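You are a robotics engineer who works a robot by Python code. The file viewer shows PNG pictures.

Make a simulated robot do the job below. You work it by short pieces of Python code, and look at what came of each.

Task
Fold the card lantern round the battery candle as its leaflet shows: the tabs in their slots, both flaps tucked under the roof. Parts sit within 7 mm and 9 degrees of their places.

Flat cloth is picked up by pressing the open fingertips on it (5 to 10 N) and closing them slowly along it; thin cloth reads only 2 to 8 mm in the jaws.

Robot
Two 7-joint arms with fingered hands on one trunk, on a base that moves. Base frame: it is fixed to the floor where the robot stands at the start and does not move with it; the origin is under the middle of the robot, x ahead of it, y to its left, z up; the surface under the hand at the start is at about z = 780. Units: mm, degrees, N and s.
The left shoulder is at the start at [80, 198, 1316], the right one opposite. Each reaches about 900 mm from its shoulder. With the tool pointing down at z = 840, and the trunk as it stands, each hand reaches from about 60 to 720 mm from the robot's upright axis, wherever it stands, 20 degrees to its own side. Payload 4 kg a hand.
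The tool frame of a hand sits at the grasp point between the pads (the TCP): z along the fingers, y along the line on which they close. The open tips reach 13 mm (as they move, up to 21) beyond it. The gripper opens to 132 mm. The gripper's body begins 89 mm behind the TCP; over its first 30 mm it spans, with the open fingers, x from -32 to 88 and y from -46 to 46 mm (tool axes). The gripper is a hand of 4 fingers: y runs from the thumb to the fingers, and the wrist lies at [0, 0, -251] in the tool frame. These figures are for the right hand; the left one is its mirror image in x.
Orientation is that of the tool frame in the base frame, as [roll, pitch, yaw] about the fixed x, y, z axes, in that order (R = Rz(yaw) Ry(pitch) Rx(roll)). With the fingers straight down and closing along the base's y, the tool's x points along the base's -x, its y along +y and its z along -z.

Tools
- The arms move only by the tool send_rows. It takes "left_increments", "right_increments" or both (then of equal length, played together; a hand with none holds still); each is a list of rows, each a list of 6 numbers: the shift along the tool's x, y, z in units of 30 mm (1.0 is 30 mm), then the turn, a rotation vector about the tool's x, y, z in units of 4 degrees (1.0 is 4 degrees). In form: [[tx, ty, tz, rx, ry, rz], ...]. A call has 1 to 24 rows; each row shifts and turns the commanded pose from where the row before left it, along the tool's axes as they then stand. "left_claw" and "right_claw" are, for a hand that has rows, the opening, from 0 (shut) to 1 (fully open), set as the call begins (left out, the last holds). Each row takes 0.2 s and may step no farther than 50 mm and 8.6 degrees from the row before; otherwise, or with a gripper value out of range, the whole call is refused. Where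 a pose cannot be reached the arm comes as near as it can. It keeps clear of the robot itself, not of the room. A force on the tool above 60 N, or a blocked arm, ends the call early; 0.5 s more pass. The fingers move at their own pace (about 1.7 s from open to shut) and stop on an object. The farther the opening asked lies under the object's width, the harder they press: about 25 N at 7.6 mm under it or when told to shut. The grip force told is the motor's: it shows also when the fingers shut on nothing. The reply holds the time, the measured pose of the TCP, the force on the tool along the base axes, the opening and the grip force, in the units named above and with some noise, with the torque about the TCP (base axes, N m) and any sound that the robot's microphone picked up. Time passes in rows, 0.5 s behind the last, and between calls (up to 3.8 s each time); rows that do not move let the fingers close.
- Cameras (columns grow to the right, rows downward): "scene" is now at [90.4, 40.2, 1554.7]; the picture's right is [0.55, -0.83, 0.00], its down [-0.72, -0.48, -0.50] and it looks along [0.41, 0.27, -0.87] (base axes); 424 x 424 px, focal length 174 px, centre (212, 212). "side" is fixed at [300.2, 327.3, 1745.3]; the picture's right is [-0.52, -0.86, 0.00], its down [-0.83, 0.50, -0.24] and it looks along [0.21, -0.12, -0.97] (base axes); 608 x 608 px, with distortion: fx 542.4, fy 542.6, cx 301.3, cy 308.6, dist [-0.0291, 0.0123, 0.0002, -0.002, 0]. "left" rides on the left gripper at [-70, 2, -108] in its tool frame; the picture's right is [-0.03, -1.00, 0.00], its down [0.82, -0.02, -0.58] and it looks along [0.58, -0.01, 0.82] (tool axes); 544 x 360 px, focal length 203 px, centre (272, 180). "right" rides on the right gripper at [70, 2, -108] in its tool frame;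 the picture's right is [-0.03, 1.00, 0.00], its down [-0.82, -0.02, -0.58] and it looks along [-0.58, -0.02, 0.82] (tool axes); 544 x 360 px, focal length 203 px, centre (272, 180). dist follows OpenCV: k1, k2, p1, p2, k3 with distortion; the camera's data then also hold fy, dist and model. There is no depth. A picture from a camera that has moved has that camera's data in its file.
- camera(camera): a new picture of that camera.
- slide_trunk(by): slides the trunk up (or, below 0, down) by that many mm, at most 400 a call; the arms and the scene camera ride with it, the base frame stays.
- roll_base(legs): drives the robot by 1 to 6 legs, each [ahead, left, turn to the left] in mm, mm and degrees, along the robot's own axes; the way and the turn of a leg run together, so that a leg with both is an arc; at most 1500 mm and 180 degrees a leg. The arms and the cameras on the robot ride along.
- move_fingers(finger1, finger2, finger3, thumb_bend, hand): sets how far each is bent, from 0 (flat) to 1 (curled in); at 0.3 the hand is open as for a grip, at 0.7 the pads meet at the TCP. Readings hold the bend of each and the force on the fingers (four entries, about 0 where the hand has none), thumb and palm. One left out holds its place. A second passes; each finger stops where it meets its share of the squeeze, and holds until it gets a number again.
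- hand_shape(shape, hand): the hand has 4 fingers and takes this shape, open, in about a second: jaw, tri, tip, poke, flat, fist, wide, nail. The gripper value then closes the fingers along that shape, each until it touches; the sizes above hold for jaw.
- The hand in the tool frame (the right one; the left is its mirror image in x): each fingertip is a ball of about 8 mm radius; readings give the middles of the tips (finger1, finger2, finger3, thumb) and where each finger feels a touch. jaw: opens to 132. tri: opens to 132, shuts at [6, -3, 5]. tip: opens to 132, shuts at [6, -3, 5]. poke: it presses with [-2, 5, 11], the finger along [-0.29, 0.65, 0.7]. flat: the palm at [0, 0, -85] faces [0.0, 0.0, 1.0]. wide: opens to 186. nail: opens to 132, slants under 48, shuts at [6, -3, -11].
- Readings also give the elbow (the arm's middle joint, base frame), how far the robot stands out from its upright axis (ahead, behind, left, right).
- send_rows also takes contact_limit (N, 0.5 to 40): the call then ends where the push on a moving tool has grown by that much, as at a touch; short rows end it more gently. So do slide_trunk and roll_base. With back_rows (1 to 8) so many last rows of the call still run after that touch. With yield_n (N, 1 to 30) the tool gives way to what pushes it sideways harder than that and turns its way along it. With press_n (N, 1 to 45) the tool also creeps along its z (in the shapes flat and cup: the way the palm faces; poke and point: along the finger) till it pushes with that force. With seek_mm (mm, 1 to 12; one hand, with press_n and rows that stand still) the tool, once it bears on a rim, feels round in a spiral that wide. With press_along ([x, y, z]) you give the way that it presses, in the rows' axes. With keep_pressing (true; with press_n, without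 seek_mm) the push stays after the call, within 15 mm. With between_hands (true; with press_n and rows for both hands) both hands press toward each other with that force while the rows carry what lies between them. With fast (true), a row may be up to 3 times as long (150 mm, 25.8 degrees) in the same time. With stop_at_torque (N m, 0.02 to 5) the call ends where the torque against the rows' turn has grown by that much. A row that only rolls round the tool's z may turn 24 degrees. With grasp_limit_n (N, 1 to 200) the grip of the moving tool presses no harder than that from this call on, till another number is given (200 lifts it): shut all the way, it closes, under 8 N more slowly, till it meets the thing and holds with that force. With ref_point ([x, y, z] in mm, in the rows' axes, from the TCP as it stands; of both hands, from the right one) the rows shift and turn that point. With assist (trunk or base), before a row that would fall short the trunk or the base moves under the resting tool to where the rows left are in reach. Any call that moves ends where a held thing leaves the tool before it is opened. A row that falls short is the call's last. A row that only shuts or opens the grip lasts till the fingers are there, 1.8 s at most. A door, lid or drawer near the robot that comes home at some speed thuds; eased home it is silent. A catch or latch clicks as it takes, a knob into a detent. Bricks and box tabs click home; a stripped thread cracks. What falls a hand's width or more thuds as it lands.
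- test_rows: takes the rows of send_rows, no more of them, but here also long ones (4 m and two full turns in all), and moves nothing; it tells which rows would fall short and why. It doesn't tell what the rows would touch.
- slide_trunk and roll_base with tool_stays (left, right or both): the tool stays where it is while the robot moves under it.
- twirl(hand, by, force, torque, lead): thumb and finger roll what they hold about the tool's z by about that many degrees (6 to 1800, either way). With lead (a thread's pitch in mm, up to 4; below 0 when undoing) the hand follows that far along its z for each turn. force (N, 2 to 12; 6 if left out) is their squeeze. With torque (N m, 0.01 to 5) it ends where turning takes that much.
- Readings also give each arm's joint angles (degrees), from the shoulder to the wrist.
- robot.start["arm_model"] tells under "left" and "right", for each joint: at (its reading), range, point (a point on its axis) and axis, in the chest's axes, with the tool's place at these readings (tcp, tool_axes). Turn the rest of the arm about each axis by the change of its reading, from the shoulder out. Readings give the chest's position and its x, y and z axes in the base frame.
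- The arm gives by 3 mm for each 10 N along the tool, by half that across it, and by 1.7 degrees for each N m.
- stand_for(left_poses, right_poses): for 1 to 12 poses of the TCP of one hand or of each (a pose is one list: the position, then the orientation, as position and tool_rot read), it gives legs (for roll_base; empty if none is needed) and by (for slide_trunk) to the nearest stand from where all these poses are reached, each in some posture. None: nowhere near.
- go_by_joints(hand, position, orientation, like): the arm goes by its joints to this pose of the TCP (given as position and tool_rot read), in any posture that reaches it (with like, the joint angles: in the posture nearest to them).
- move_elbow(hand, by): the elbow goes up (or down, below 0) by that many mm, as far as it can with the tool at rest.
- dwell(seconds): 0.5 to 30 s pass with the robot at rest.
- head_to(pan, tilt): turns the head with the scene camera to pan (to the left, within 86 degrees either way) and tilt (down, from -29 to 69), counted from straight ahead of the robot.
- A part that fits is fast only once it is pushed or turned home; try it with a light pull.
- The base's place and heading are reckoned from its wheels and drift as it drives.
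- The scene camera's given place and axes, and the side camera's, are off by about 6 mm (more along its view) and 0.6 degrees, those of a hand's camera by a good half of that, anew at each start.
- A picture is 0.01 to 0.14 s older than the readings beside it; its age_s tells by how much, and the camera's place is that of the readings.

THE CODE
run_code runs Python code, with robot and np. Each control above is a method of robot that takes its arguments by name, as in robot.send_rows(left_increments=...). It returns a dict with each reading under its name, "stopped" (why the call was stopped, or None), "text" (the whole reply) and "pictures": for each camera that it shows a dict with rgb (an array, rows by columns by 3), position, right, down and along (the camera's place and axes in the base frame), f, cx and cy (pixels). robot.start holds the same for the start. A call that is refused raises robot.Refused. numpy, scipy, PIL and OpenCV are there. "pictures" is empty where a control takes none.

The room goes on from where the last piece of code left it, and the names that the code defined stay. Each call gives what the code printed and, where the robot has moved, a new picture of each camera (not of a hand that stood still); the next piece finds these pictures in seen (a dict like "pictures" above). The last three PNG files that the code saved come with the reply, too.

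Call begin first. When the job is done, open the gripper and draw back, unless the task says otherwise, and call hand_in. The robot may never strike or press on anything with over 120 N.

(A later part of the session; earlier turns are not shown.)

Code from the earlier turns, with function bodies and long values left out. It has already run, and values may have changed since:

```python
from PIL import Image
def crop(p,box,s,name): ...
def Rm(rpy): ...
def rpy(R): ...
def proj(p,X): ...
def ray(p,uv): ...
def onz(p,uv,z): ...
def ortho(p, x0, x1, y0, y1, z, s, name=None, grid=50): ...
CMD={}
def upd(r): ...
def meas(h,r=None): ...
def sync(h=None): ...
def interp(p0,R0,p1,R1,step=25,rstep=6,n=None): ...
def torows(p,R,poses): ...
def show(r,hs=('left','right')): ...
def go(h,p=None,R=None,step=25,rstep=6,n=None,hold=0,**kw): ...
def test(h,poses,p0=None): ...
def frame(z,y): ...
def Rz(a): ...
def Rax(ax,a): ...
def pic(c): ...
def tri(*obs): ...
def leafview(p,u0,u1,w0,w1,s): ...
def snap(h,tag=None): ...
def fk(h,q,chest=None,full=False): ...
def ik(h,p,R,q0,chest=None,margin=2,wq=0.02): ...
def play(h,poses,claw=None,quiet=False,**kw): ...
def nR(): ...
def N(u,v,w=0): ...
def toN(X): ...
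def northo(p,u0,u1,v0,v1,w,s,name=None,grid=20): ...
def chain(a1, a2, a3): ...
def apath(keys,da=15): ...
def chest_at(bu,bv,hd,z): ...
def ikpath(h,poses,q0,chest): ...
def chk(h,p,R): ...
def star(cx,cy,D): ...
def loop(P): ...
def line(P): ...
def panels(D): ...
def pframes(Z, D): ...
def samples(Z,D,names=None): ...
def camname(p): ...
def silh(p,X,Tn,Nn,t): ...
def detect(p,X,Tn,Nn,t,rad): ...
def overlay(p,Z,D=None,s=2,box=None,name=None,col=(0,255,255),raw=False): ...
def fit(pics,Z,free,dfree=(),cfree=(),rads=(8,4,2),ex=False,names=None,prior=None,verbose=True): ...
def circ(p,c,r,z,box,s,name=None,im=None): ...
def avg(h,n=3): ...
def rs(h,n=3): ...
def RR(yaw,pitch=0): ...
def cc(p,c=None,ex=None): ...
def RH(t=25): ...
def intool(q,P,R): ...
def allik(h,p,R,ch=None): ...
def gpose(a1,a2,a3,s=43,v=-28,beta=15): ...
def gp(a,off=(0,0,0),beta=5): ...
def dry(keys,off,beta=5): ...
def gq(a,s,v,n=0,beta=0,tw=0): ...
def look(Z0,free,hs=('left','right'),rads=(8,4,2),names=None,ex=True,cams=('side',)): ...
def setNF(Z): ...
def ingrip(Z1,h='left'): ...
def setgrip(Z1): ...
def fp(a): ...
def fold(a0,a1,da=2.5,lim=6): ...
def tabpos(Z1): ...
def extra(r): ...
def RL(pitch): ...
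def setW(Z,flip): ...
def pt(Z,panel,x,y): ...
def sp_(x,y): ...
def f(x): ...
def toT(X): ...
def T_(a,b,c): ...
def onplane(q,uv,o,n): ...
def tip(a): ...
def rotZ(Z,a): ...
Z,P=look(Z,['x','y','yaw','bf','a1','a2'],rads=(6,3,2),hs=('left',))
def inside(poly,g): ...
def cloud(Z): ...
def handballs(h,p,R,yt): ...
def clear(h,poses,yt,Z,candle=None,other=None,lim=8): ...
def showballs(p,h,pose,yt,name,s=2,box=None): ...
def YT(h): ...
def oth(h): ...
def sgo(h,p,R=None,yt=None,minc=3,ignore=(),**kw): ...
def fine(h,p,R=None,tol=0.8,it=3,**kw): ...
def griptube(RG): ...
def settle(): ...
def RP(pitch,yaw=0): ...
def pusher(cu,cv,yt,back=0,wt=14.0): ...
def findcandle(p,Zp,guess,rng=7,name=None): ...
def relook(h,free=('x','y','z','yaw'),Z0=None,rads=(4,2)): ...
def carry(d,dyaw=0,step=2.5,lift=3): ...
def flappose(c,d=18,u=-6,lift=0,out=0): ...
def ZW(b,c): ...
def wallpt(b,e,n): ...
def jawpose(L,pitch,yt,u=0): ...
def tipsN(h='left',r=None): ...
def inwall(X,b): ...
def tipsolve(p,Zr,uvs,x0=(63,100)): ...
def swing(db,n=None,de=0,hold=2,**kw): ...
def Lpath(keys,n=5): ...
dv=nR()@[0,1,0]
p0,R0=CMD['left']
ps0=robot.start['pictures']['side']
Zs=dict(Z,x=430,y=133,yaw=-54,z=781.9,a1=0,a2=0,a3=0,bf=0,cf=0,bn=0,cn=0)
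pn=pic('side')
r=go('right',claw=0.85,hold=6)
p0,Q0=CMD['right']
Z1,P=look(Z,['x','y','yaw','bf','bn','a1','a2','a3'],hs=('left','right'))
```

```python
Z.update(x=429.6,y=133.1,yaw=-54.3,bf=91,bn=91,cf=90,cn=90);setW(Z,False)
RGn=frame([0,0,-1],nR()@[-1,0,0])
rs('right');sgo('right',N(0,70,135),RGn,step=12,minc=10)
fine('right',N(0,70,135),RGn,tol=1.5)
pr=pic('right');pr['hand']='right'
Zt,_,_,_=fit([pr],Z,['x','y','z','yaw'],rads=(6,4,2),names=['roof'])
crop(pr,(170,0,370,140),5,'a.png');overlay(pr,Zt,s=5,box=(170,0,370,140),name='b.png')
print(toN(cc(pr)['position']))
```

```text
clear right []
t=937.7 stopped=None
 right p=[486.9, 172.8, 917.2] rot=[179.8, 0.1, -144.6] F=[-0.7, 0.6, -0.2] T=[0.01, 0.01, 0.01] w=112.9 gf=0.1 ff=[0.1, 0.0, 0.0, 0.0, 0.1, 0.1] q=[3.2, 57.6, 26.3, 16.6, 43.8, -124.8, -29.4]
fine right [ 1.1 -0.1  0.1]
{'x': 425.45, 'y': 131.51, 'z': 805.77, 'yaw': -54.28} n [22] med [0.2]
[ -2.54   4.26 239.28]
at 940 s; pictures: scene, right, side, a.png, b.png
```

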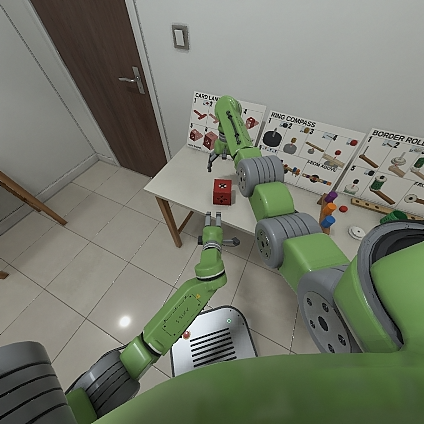

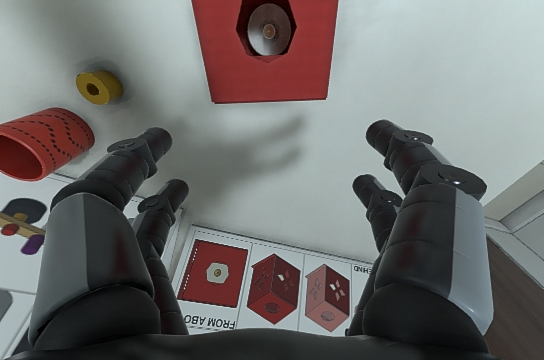

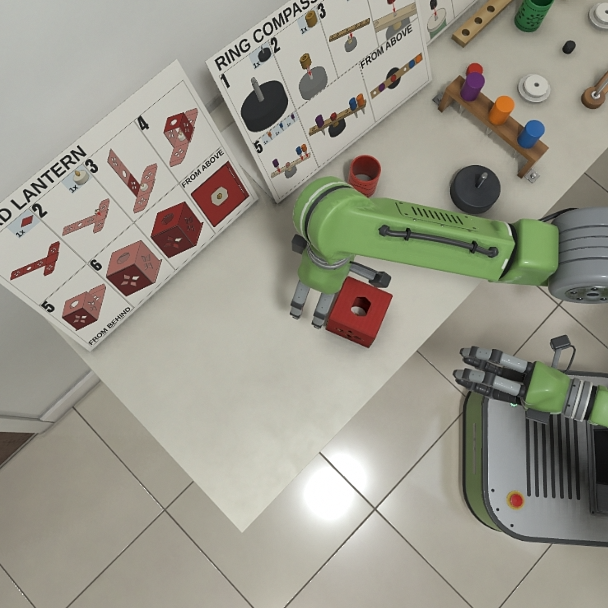

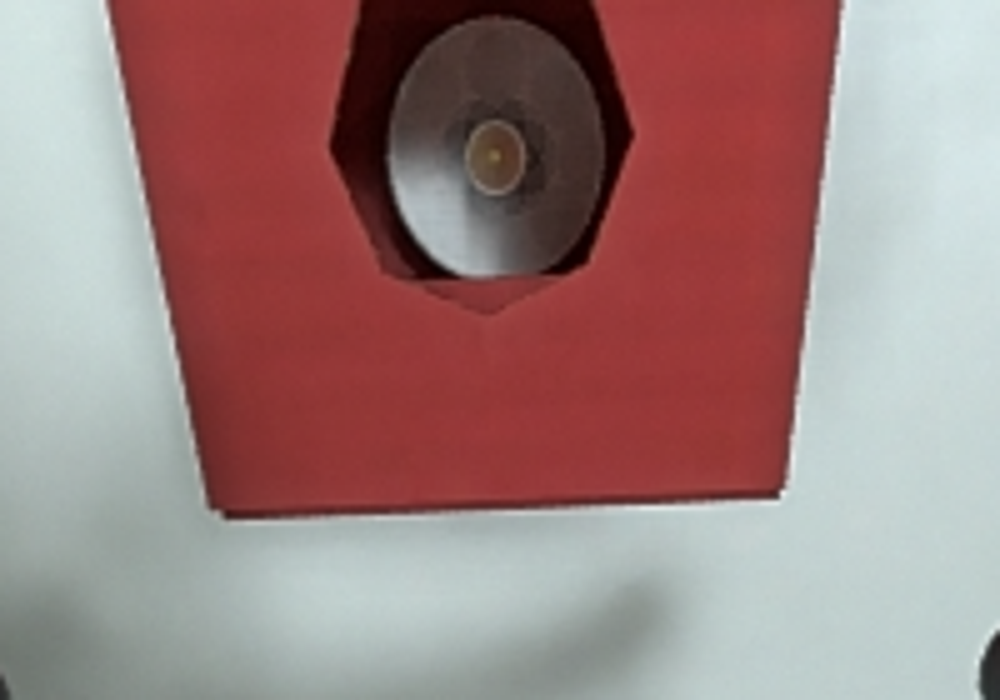

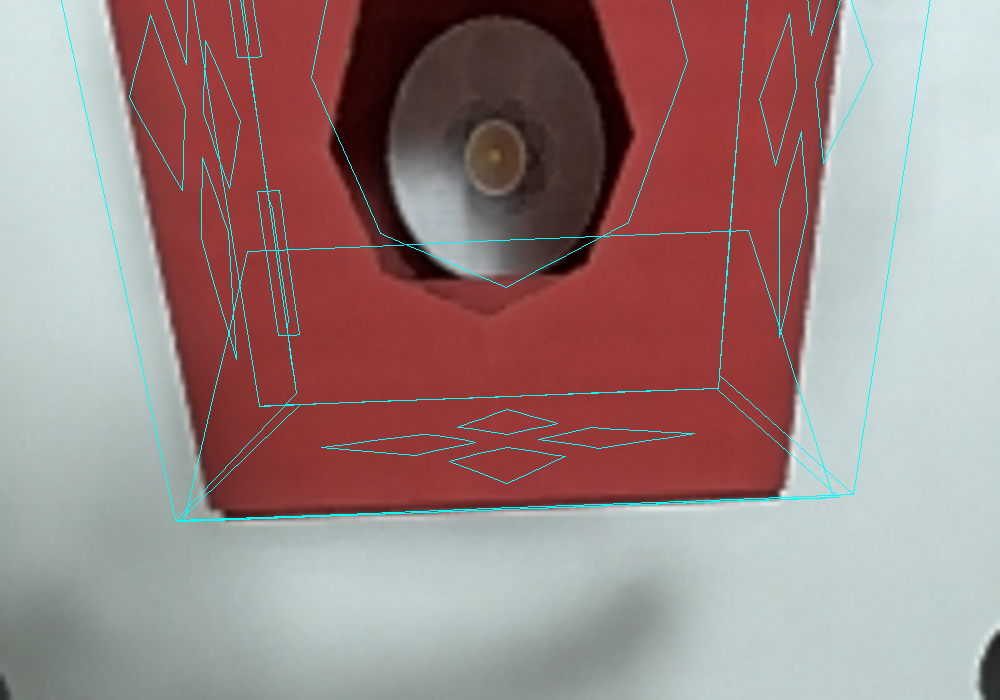

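```python
RS=frame([0,0,-1],nR()@[0,1,0]);print(rpy(RS))
rs('right');Rt=Rz(90)@CMD['right'][1];print(rpy(Rt))
sgo('right',N(40,30,150),step=15,minc=10)
Rt=Rax(nR()@[0,1,0],20)@Rz(90)@RGn;print(toN(N(0,0,0)+Rt[:,2]).round(2),toN(N(0,0,0)+Rt[:,0]).round(2))
sgo('right',N(110,0,150),Rz(90)@RGn,step=15,minc=10)
sgo('right',N(105,0,85),step=10,minc=10,contact_limit=4)
r=upd(robot.dwell(seconds=20));print(extra(r))
P={h:dict(pic(h),hand=h) for h in ('left','right')};P['side']=pic('side')
crop(P['right'],(200,130,350,300),6,'a.png');crop(P['left'],(190,10,340,130),6,'b.png');crop(P['side'],(310,260,420,370),8,'c.png')
```

```text
[180.    0.  125.7]
[179.8   0.2 -54.6]
clear right []
t=942.5 stopped=None
 right p=[477.1, 117.3, 931.5] rot=[179.7, 0.3, -144.6] F=[0.2, 0.3, 0.5] T=[-0.02, 0.02, -0.02] w=112.9 gf=0.1 ff=[0.0, 0.1, 0.0, 0.0, 0.1, 0.1] q=[5.8, 36.9, 52.3, 19.4, 53.1, -138.6, -22.7]
[-0.34  0.   -0.94] [ 0.94  0.   -0.34]
clear right []
t=946.1 stopped=None
 right p=[493.2, 43.4, 931.3] rot=[179.7, 0.0, -54.0] F=[-0.1, -0.4, -0.3] T=[-0.01, 0.0, 0.0] w=112.9 gf=0.0 ff=[0.0, 0.1, 0.0, 0.0, 0.0, 0.1] q=[12.2, 22.3, 62.6, 28.0, 61.0, -148.9, -111.6]
clear right []
t=949.2 stopped=None
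 right p=[488.7, 47.6, 867.8] rot=[179.7, 0.0, -54.2] F=[0.8, -1.0, 0.2] T=[-0.02, 0.0, 0.02] w=112.9 gf=0.1 ff=[0.0, 0.1, 0.1, 0.0, 0.1, 0.0] q=[11.6, 20.1, 52.5, 35.4, 53.1, -138.7, -118.8]
['stops so far: 1']
at 969 s; pictures: scene, right, side, a.png, b.png, c.png
```

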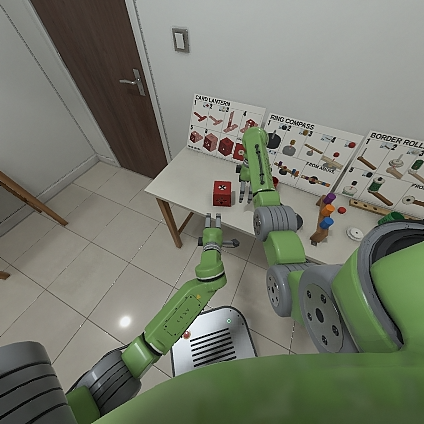

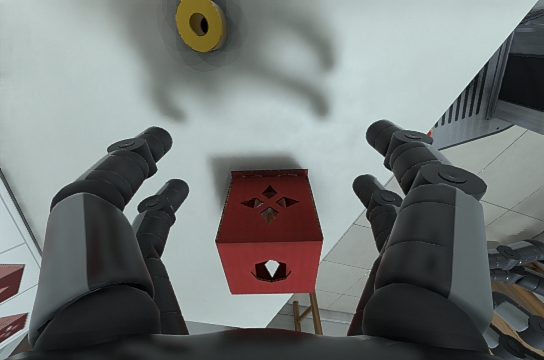

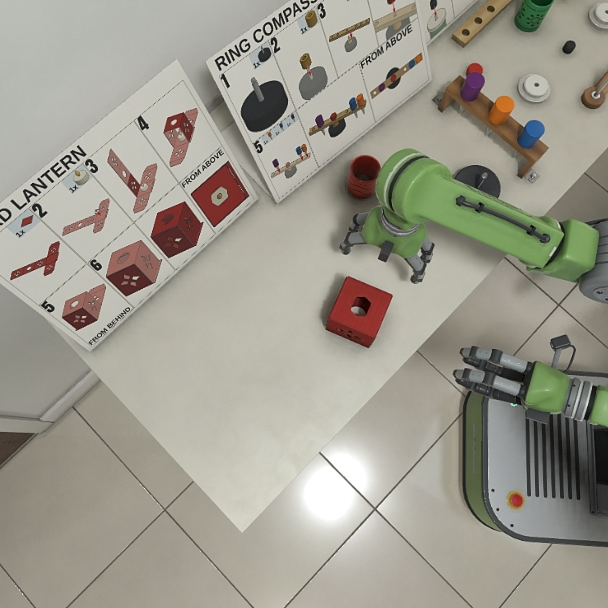

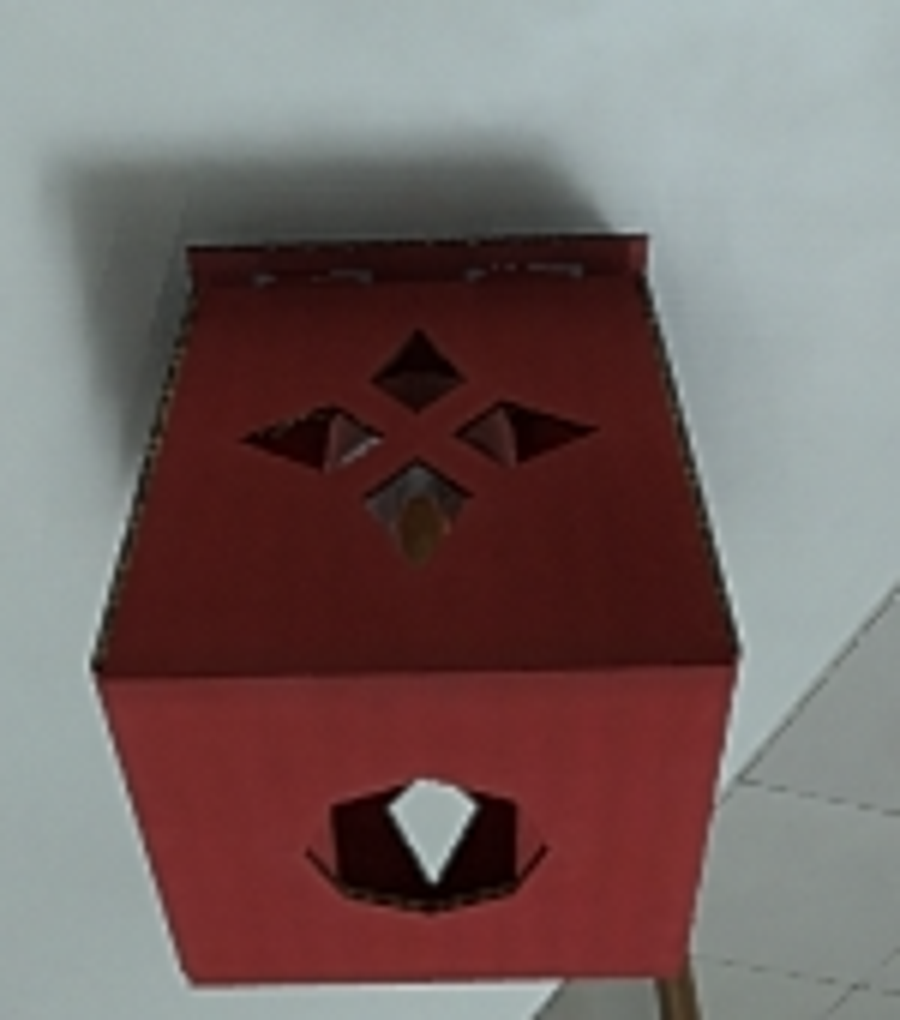

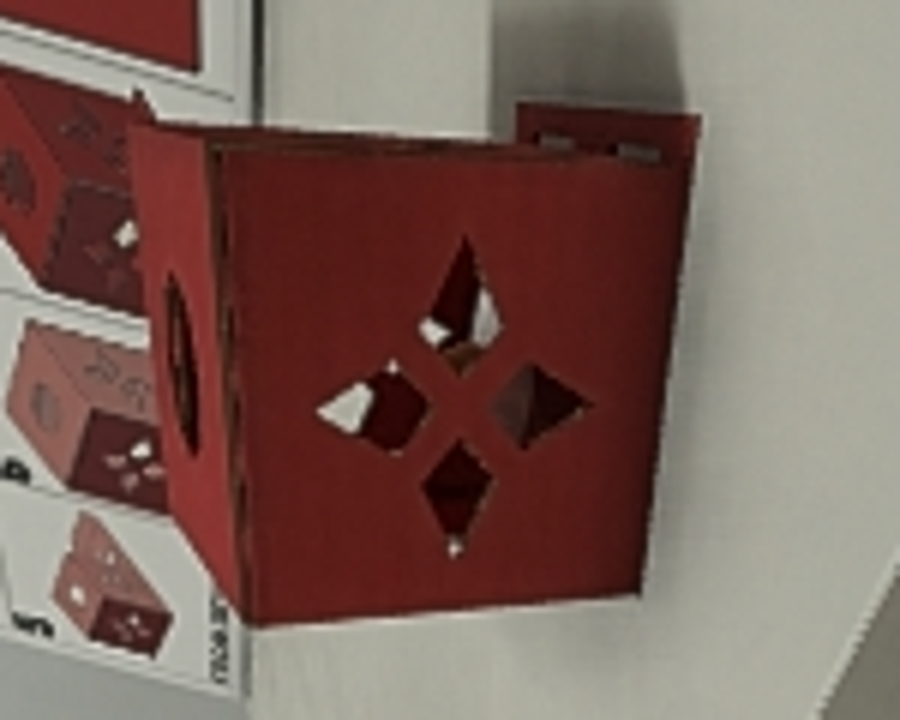

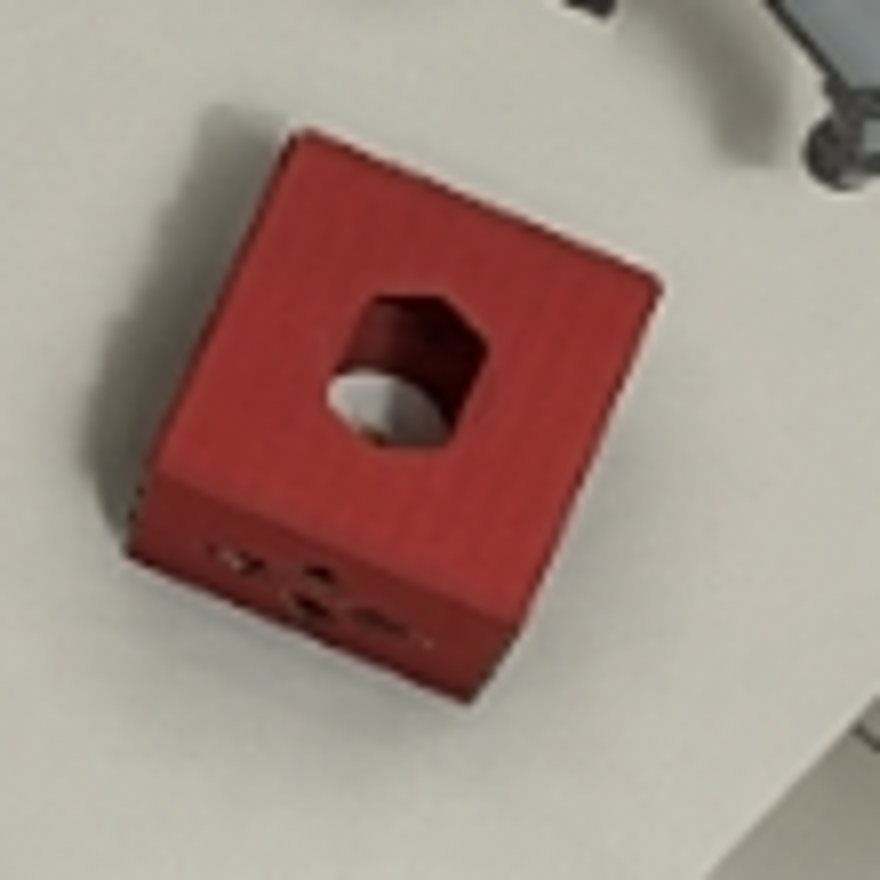

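```python
rs('right');sgo('right',N(110,0,190),step=15,minc=10)
sgo('right',N(170,-30,230),step=20,minc=10,claw=1.0,yt=74)
rs('left');p0,R0=CMD['left'];print(toN(p0))
sgo('left',N(-90,-230,190),RL(35),step=20,minc=10)
r=go('left',claw=1.0,hold=8,grasp_limit_n=200);show(r);print(extra(r))
pn=pic('side');Z1,_,_,_=fit([pn],Z,['x','y','yaw'],rads=(3,2));crop(pn,(310,260,420,370),8,'c.png')
```

```text
clear right []
t=972.5 stopped=None
 right p=[494.3, 44.3, 972.3] rot=[179.7, 0.0, -54.2] F=[-0.1, 0.1, 0.4] T=[0.02, -0.06, 0.01] w=112.9 gf=0.0 ff=[0.1, 0.1, 0.0, 0.1, 0.0, 0.0] q=[12.3, 26.0, 69.0, 19.6, 64.8, -153.5, -107.7]
clear right []
clear right []
t=973.9 stopped=None
 right p=[504.6, -20.6, 1010.7] rot=[179.7, 0.0, -54.2] F=[0.4, 0.2, -0.1] T=[0.0, 0.0, 0.03] w=131.9 gf=0.2 ff=[0.0, 0.0, 0.0, 0.1, 0.1, 0.0] q=[18.6, 21.1, 87.1, 9.2, 72.7, -162.2, -106.1]
[ -26.03 -194.57   98.5 ]
clear left []
t=977.1 stopped=None
 left p=[189.1, 71.1, 970.2] rot=[124.9, -0.1, 125.7] F=[-0.5, -0.7, 0.3] T=[0.03, 0.0, 0.01] w=22.2 gf=0.0 ff=[0.0, 0.0, 0.0, 0.1, 0.0, 0.0] q=[-44.5, -54.9, 81.1, 97.5, 3.9, -85.8, 46.2]
t=980.4 stopped=None
 left p=[189.2, 71.3, 970.0] rot=[124.9, -0.1, 125.8] F=[-0.5, 0.3, 0.3] T=[-0.04, -0.01, -0.01] w=131.9 gf=0.0 ff=[0.1, 0.0, 0.1, 0.0, 0.1, 0.1] q=[-44.5, -54.8, 81.0, 97.4, 3.8, -85.8, 46.4]
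t=980.4 stopped=None
 left p=[189.2, 71.3, 970.0] rot=[124.9, -0.1, 125.8] F=[-0.5, 0.3, 0.3] T=[-0.04, -0.01, -0.01] w=131.9 gf=0.0 ff=[0.1, 0.0, 0.1, 0.0, 0.1, 0.1] q=[-44.5, -54.8, 81.0, 97.4, 3.8, -85.8, 46.4]
 right p=[504.3, -20.6, 1011.0] rot=[179.7, 0.0, -54.2] F=[-0.4, 0.4, 0.3] T=[0.02, 0.0, 0.01] w=131.9 gf=0.1 ff=[0.1, 0.1, 0.1, 0.0, 0.0, 0.0] q=[18.5, 24.2, 88.7, 4.7, 74.0, -163.7, -104.7]
["left joints allow a turn about the tool's z of: [220.0, -120.0]", 'stops so far: 1']
{'x': 422.82, 'y': 139.81, 'yaw': -56.26} n [195] med [0.76]
at 980 s; pictures: scene, right, left, side, c.png
```

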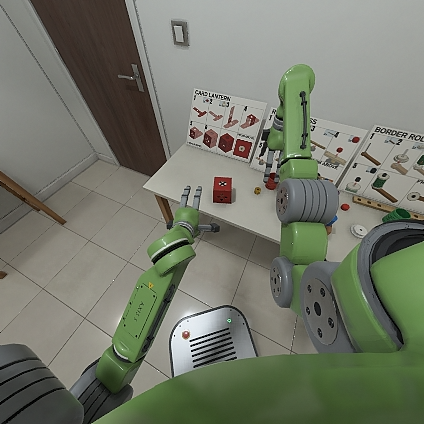

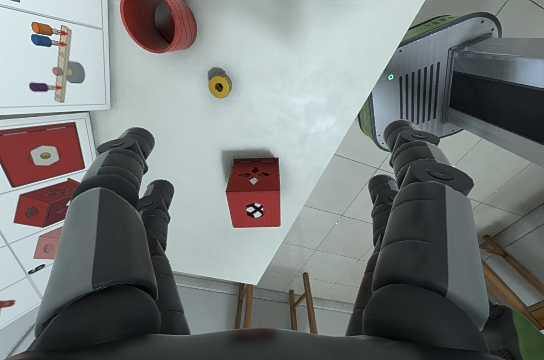

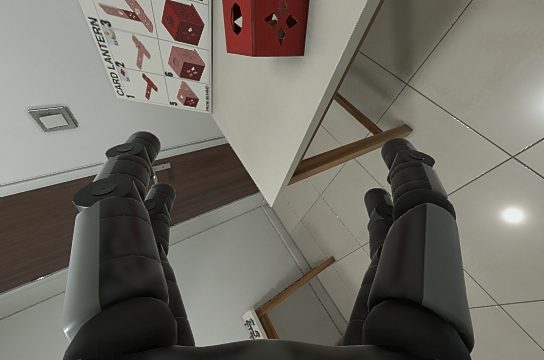

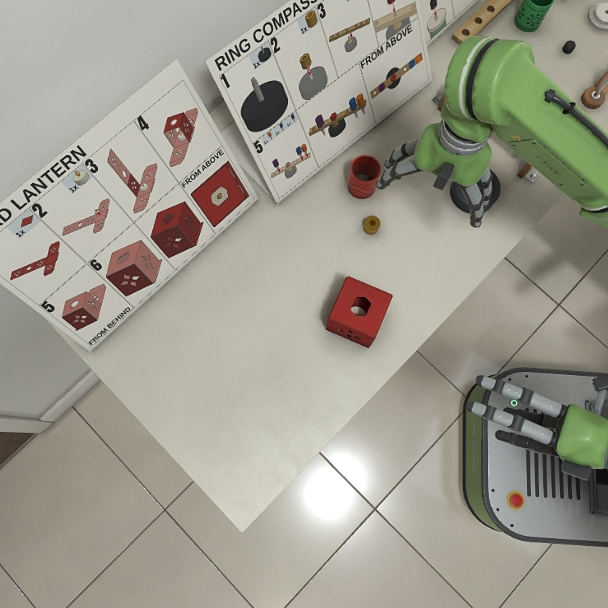

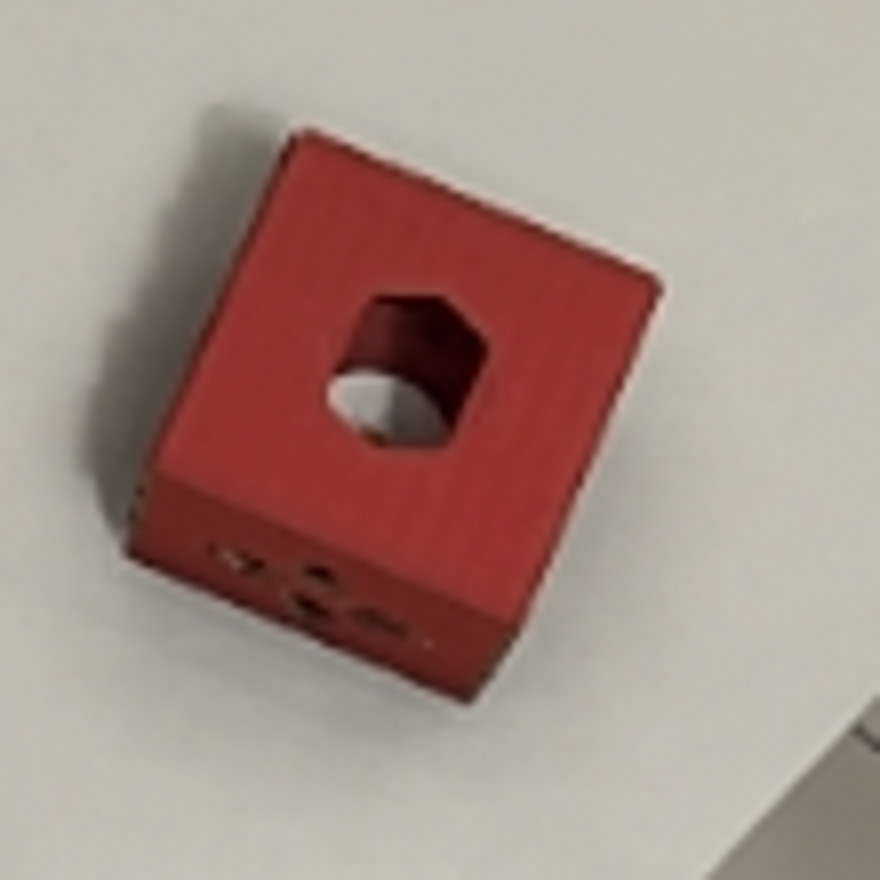

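Request:
hand_in()

```text
Handed in.
```

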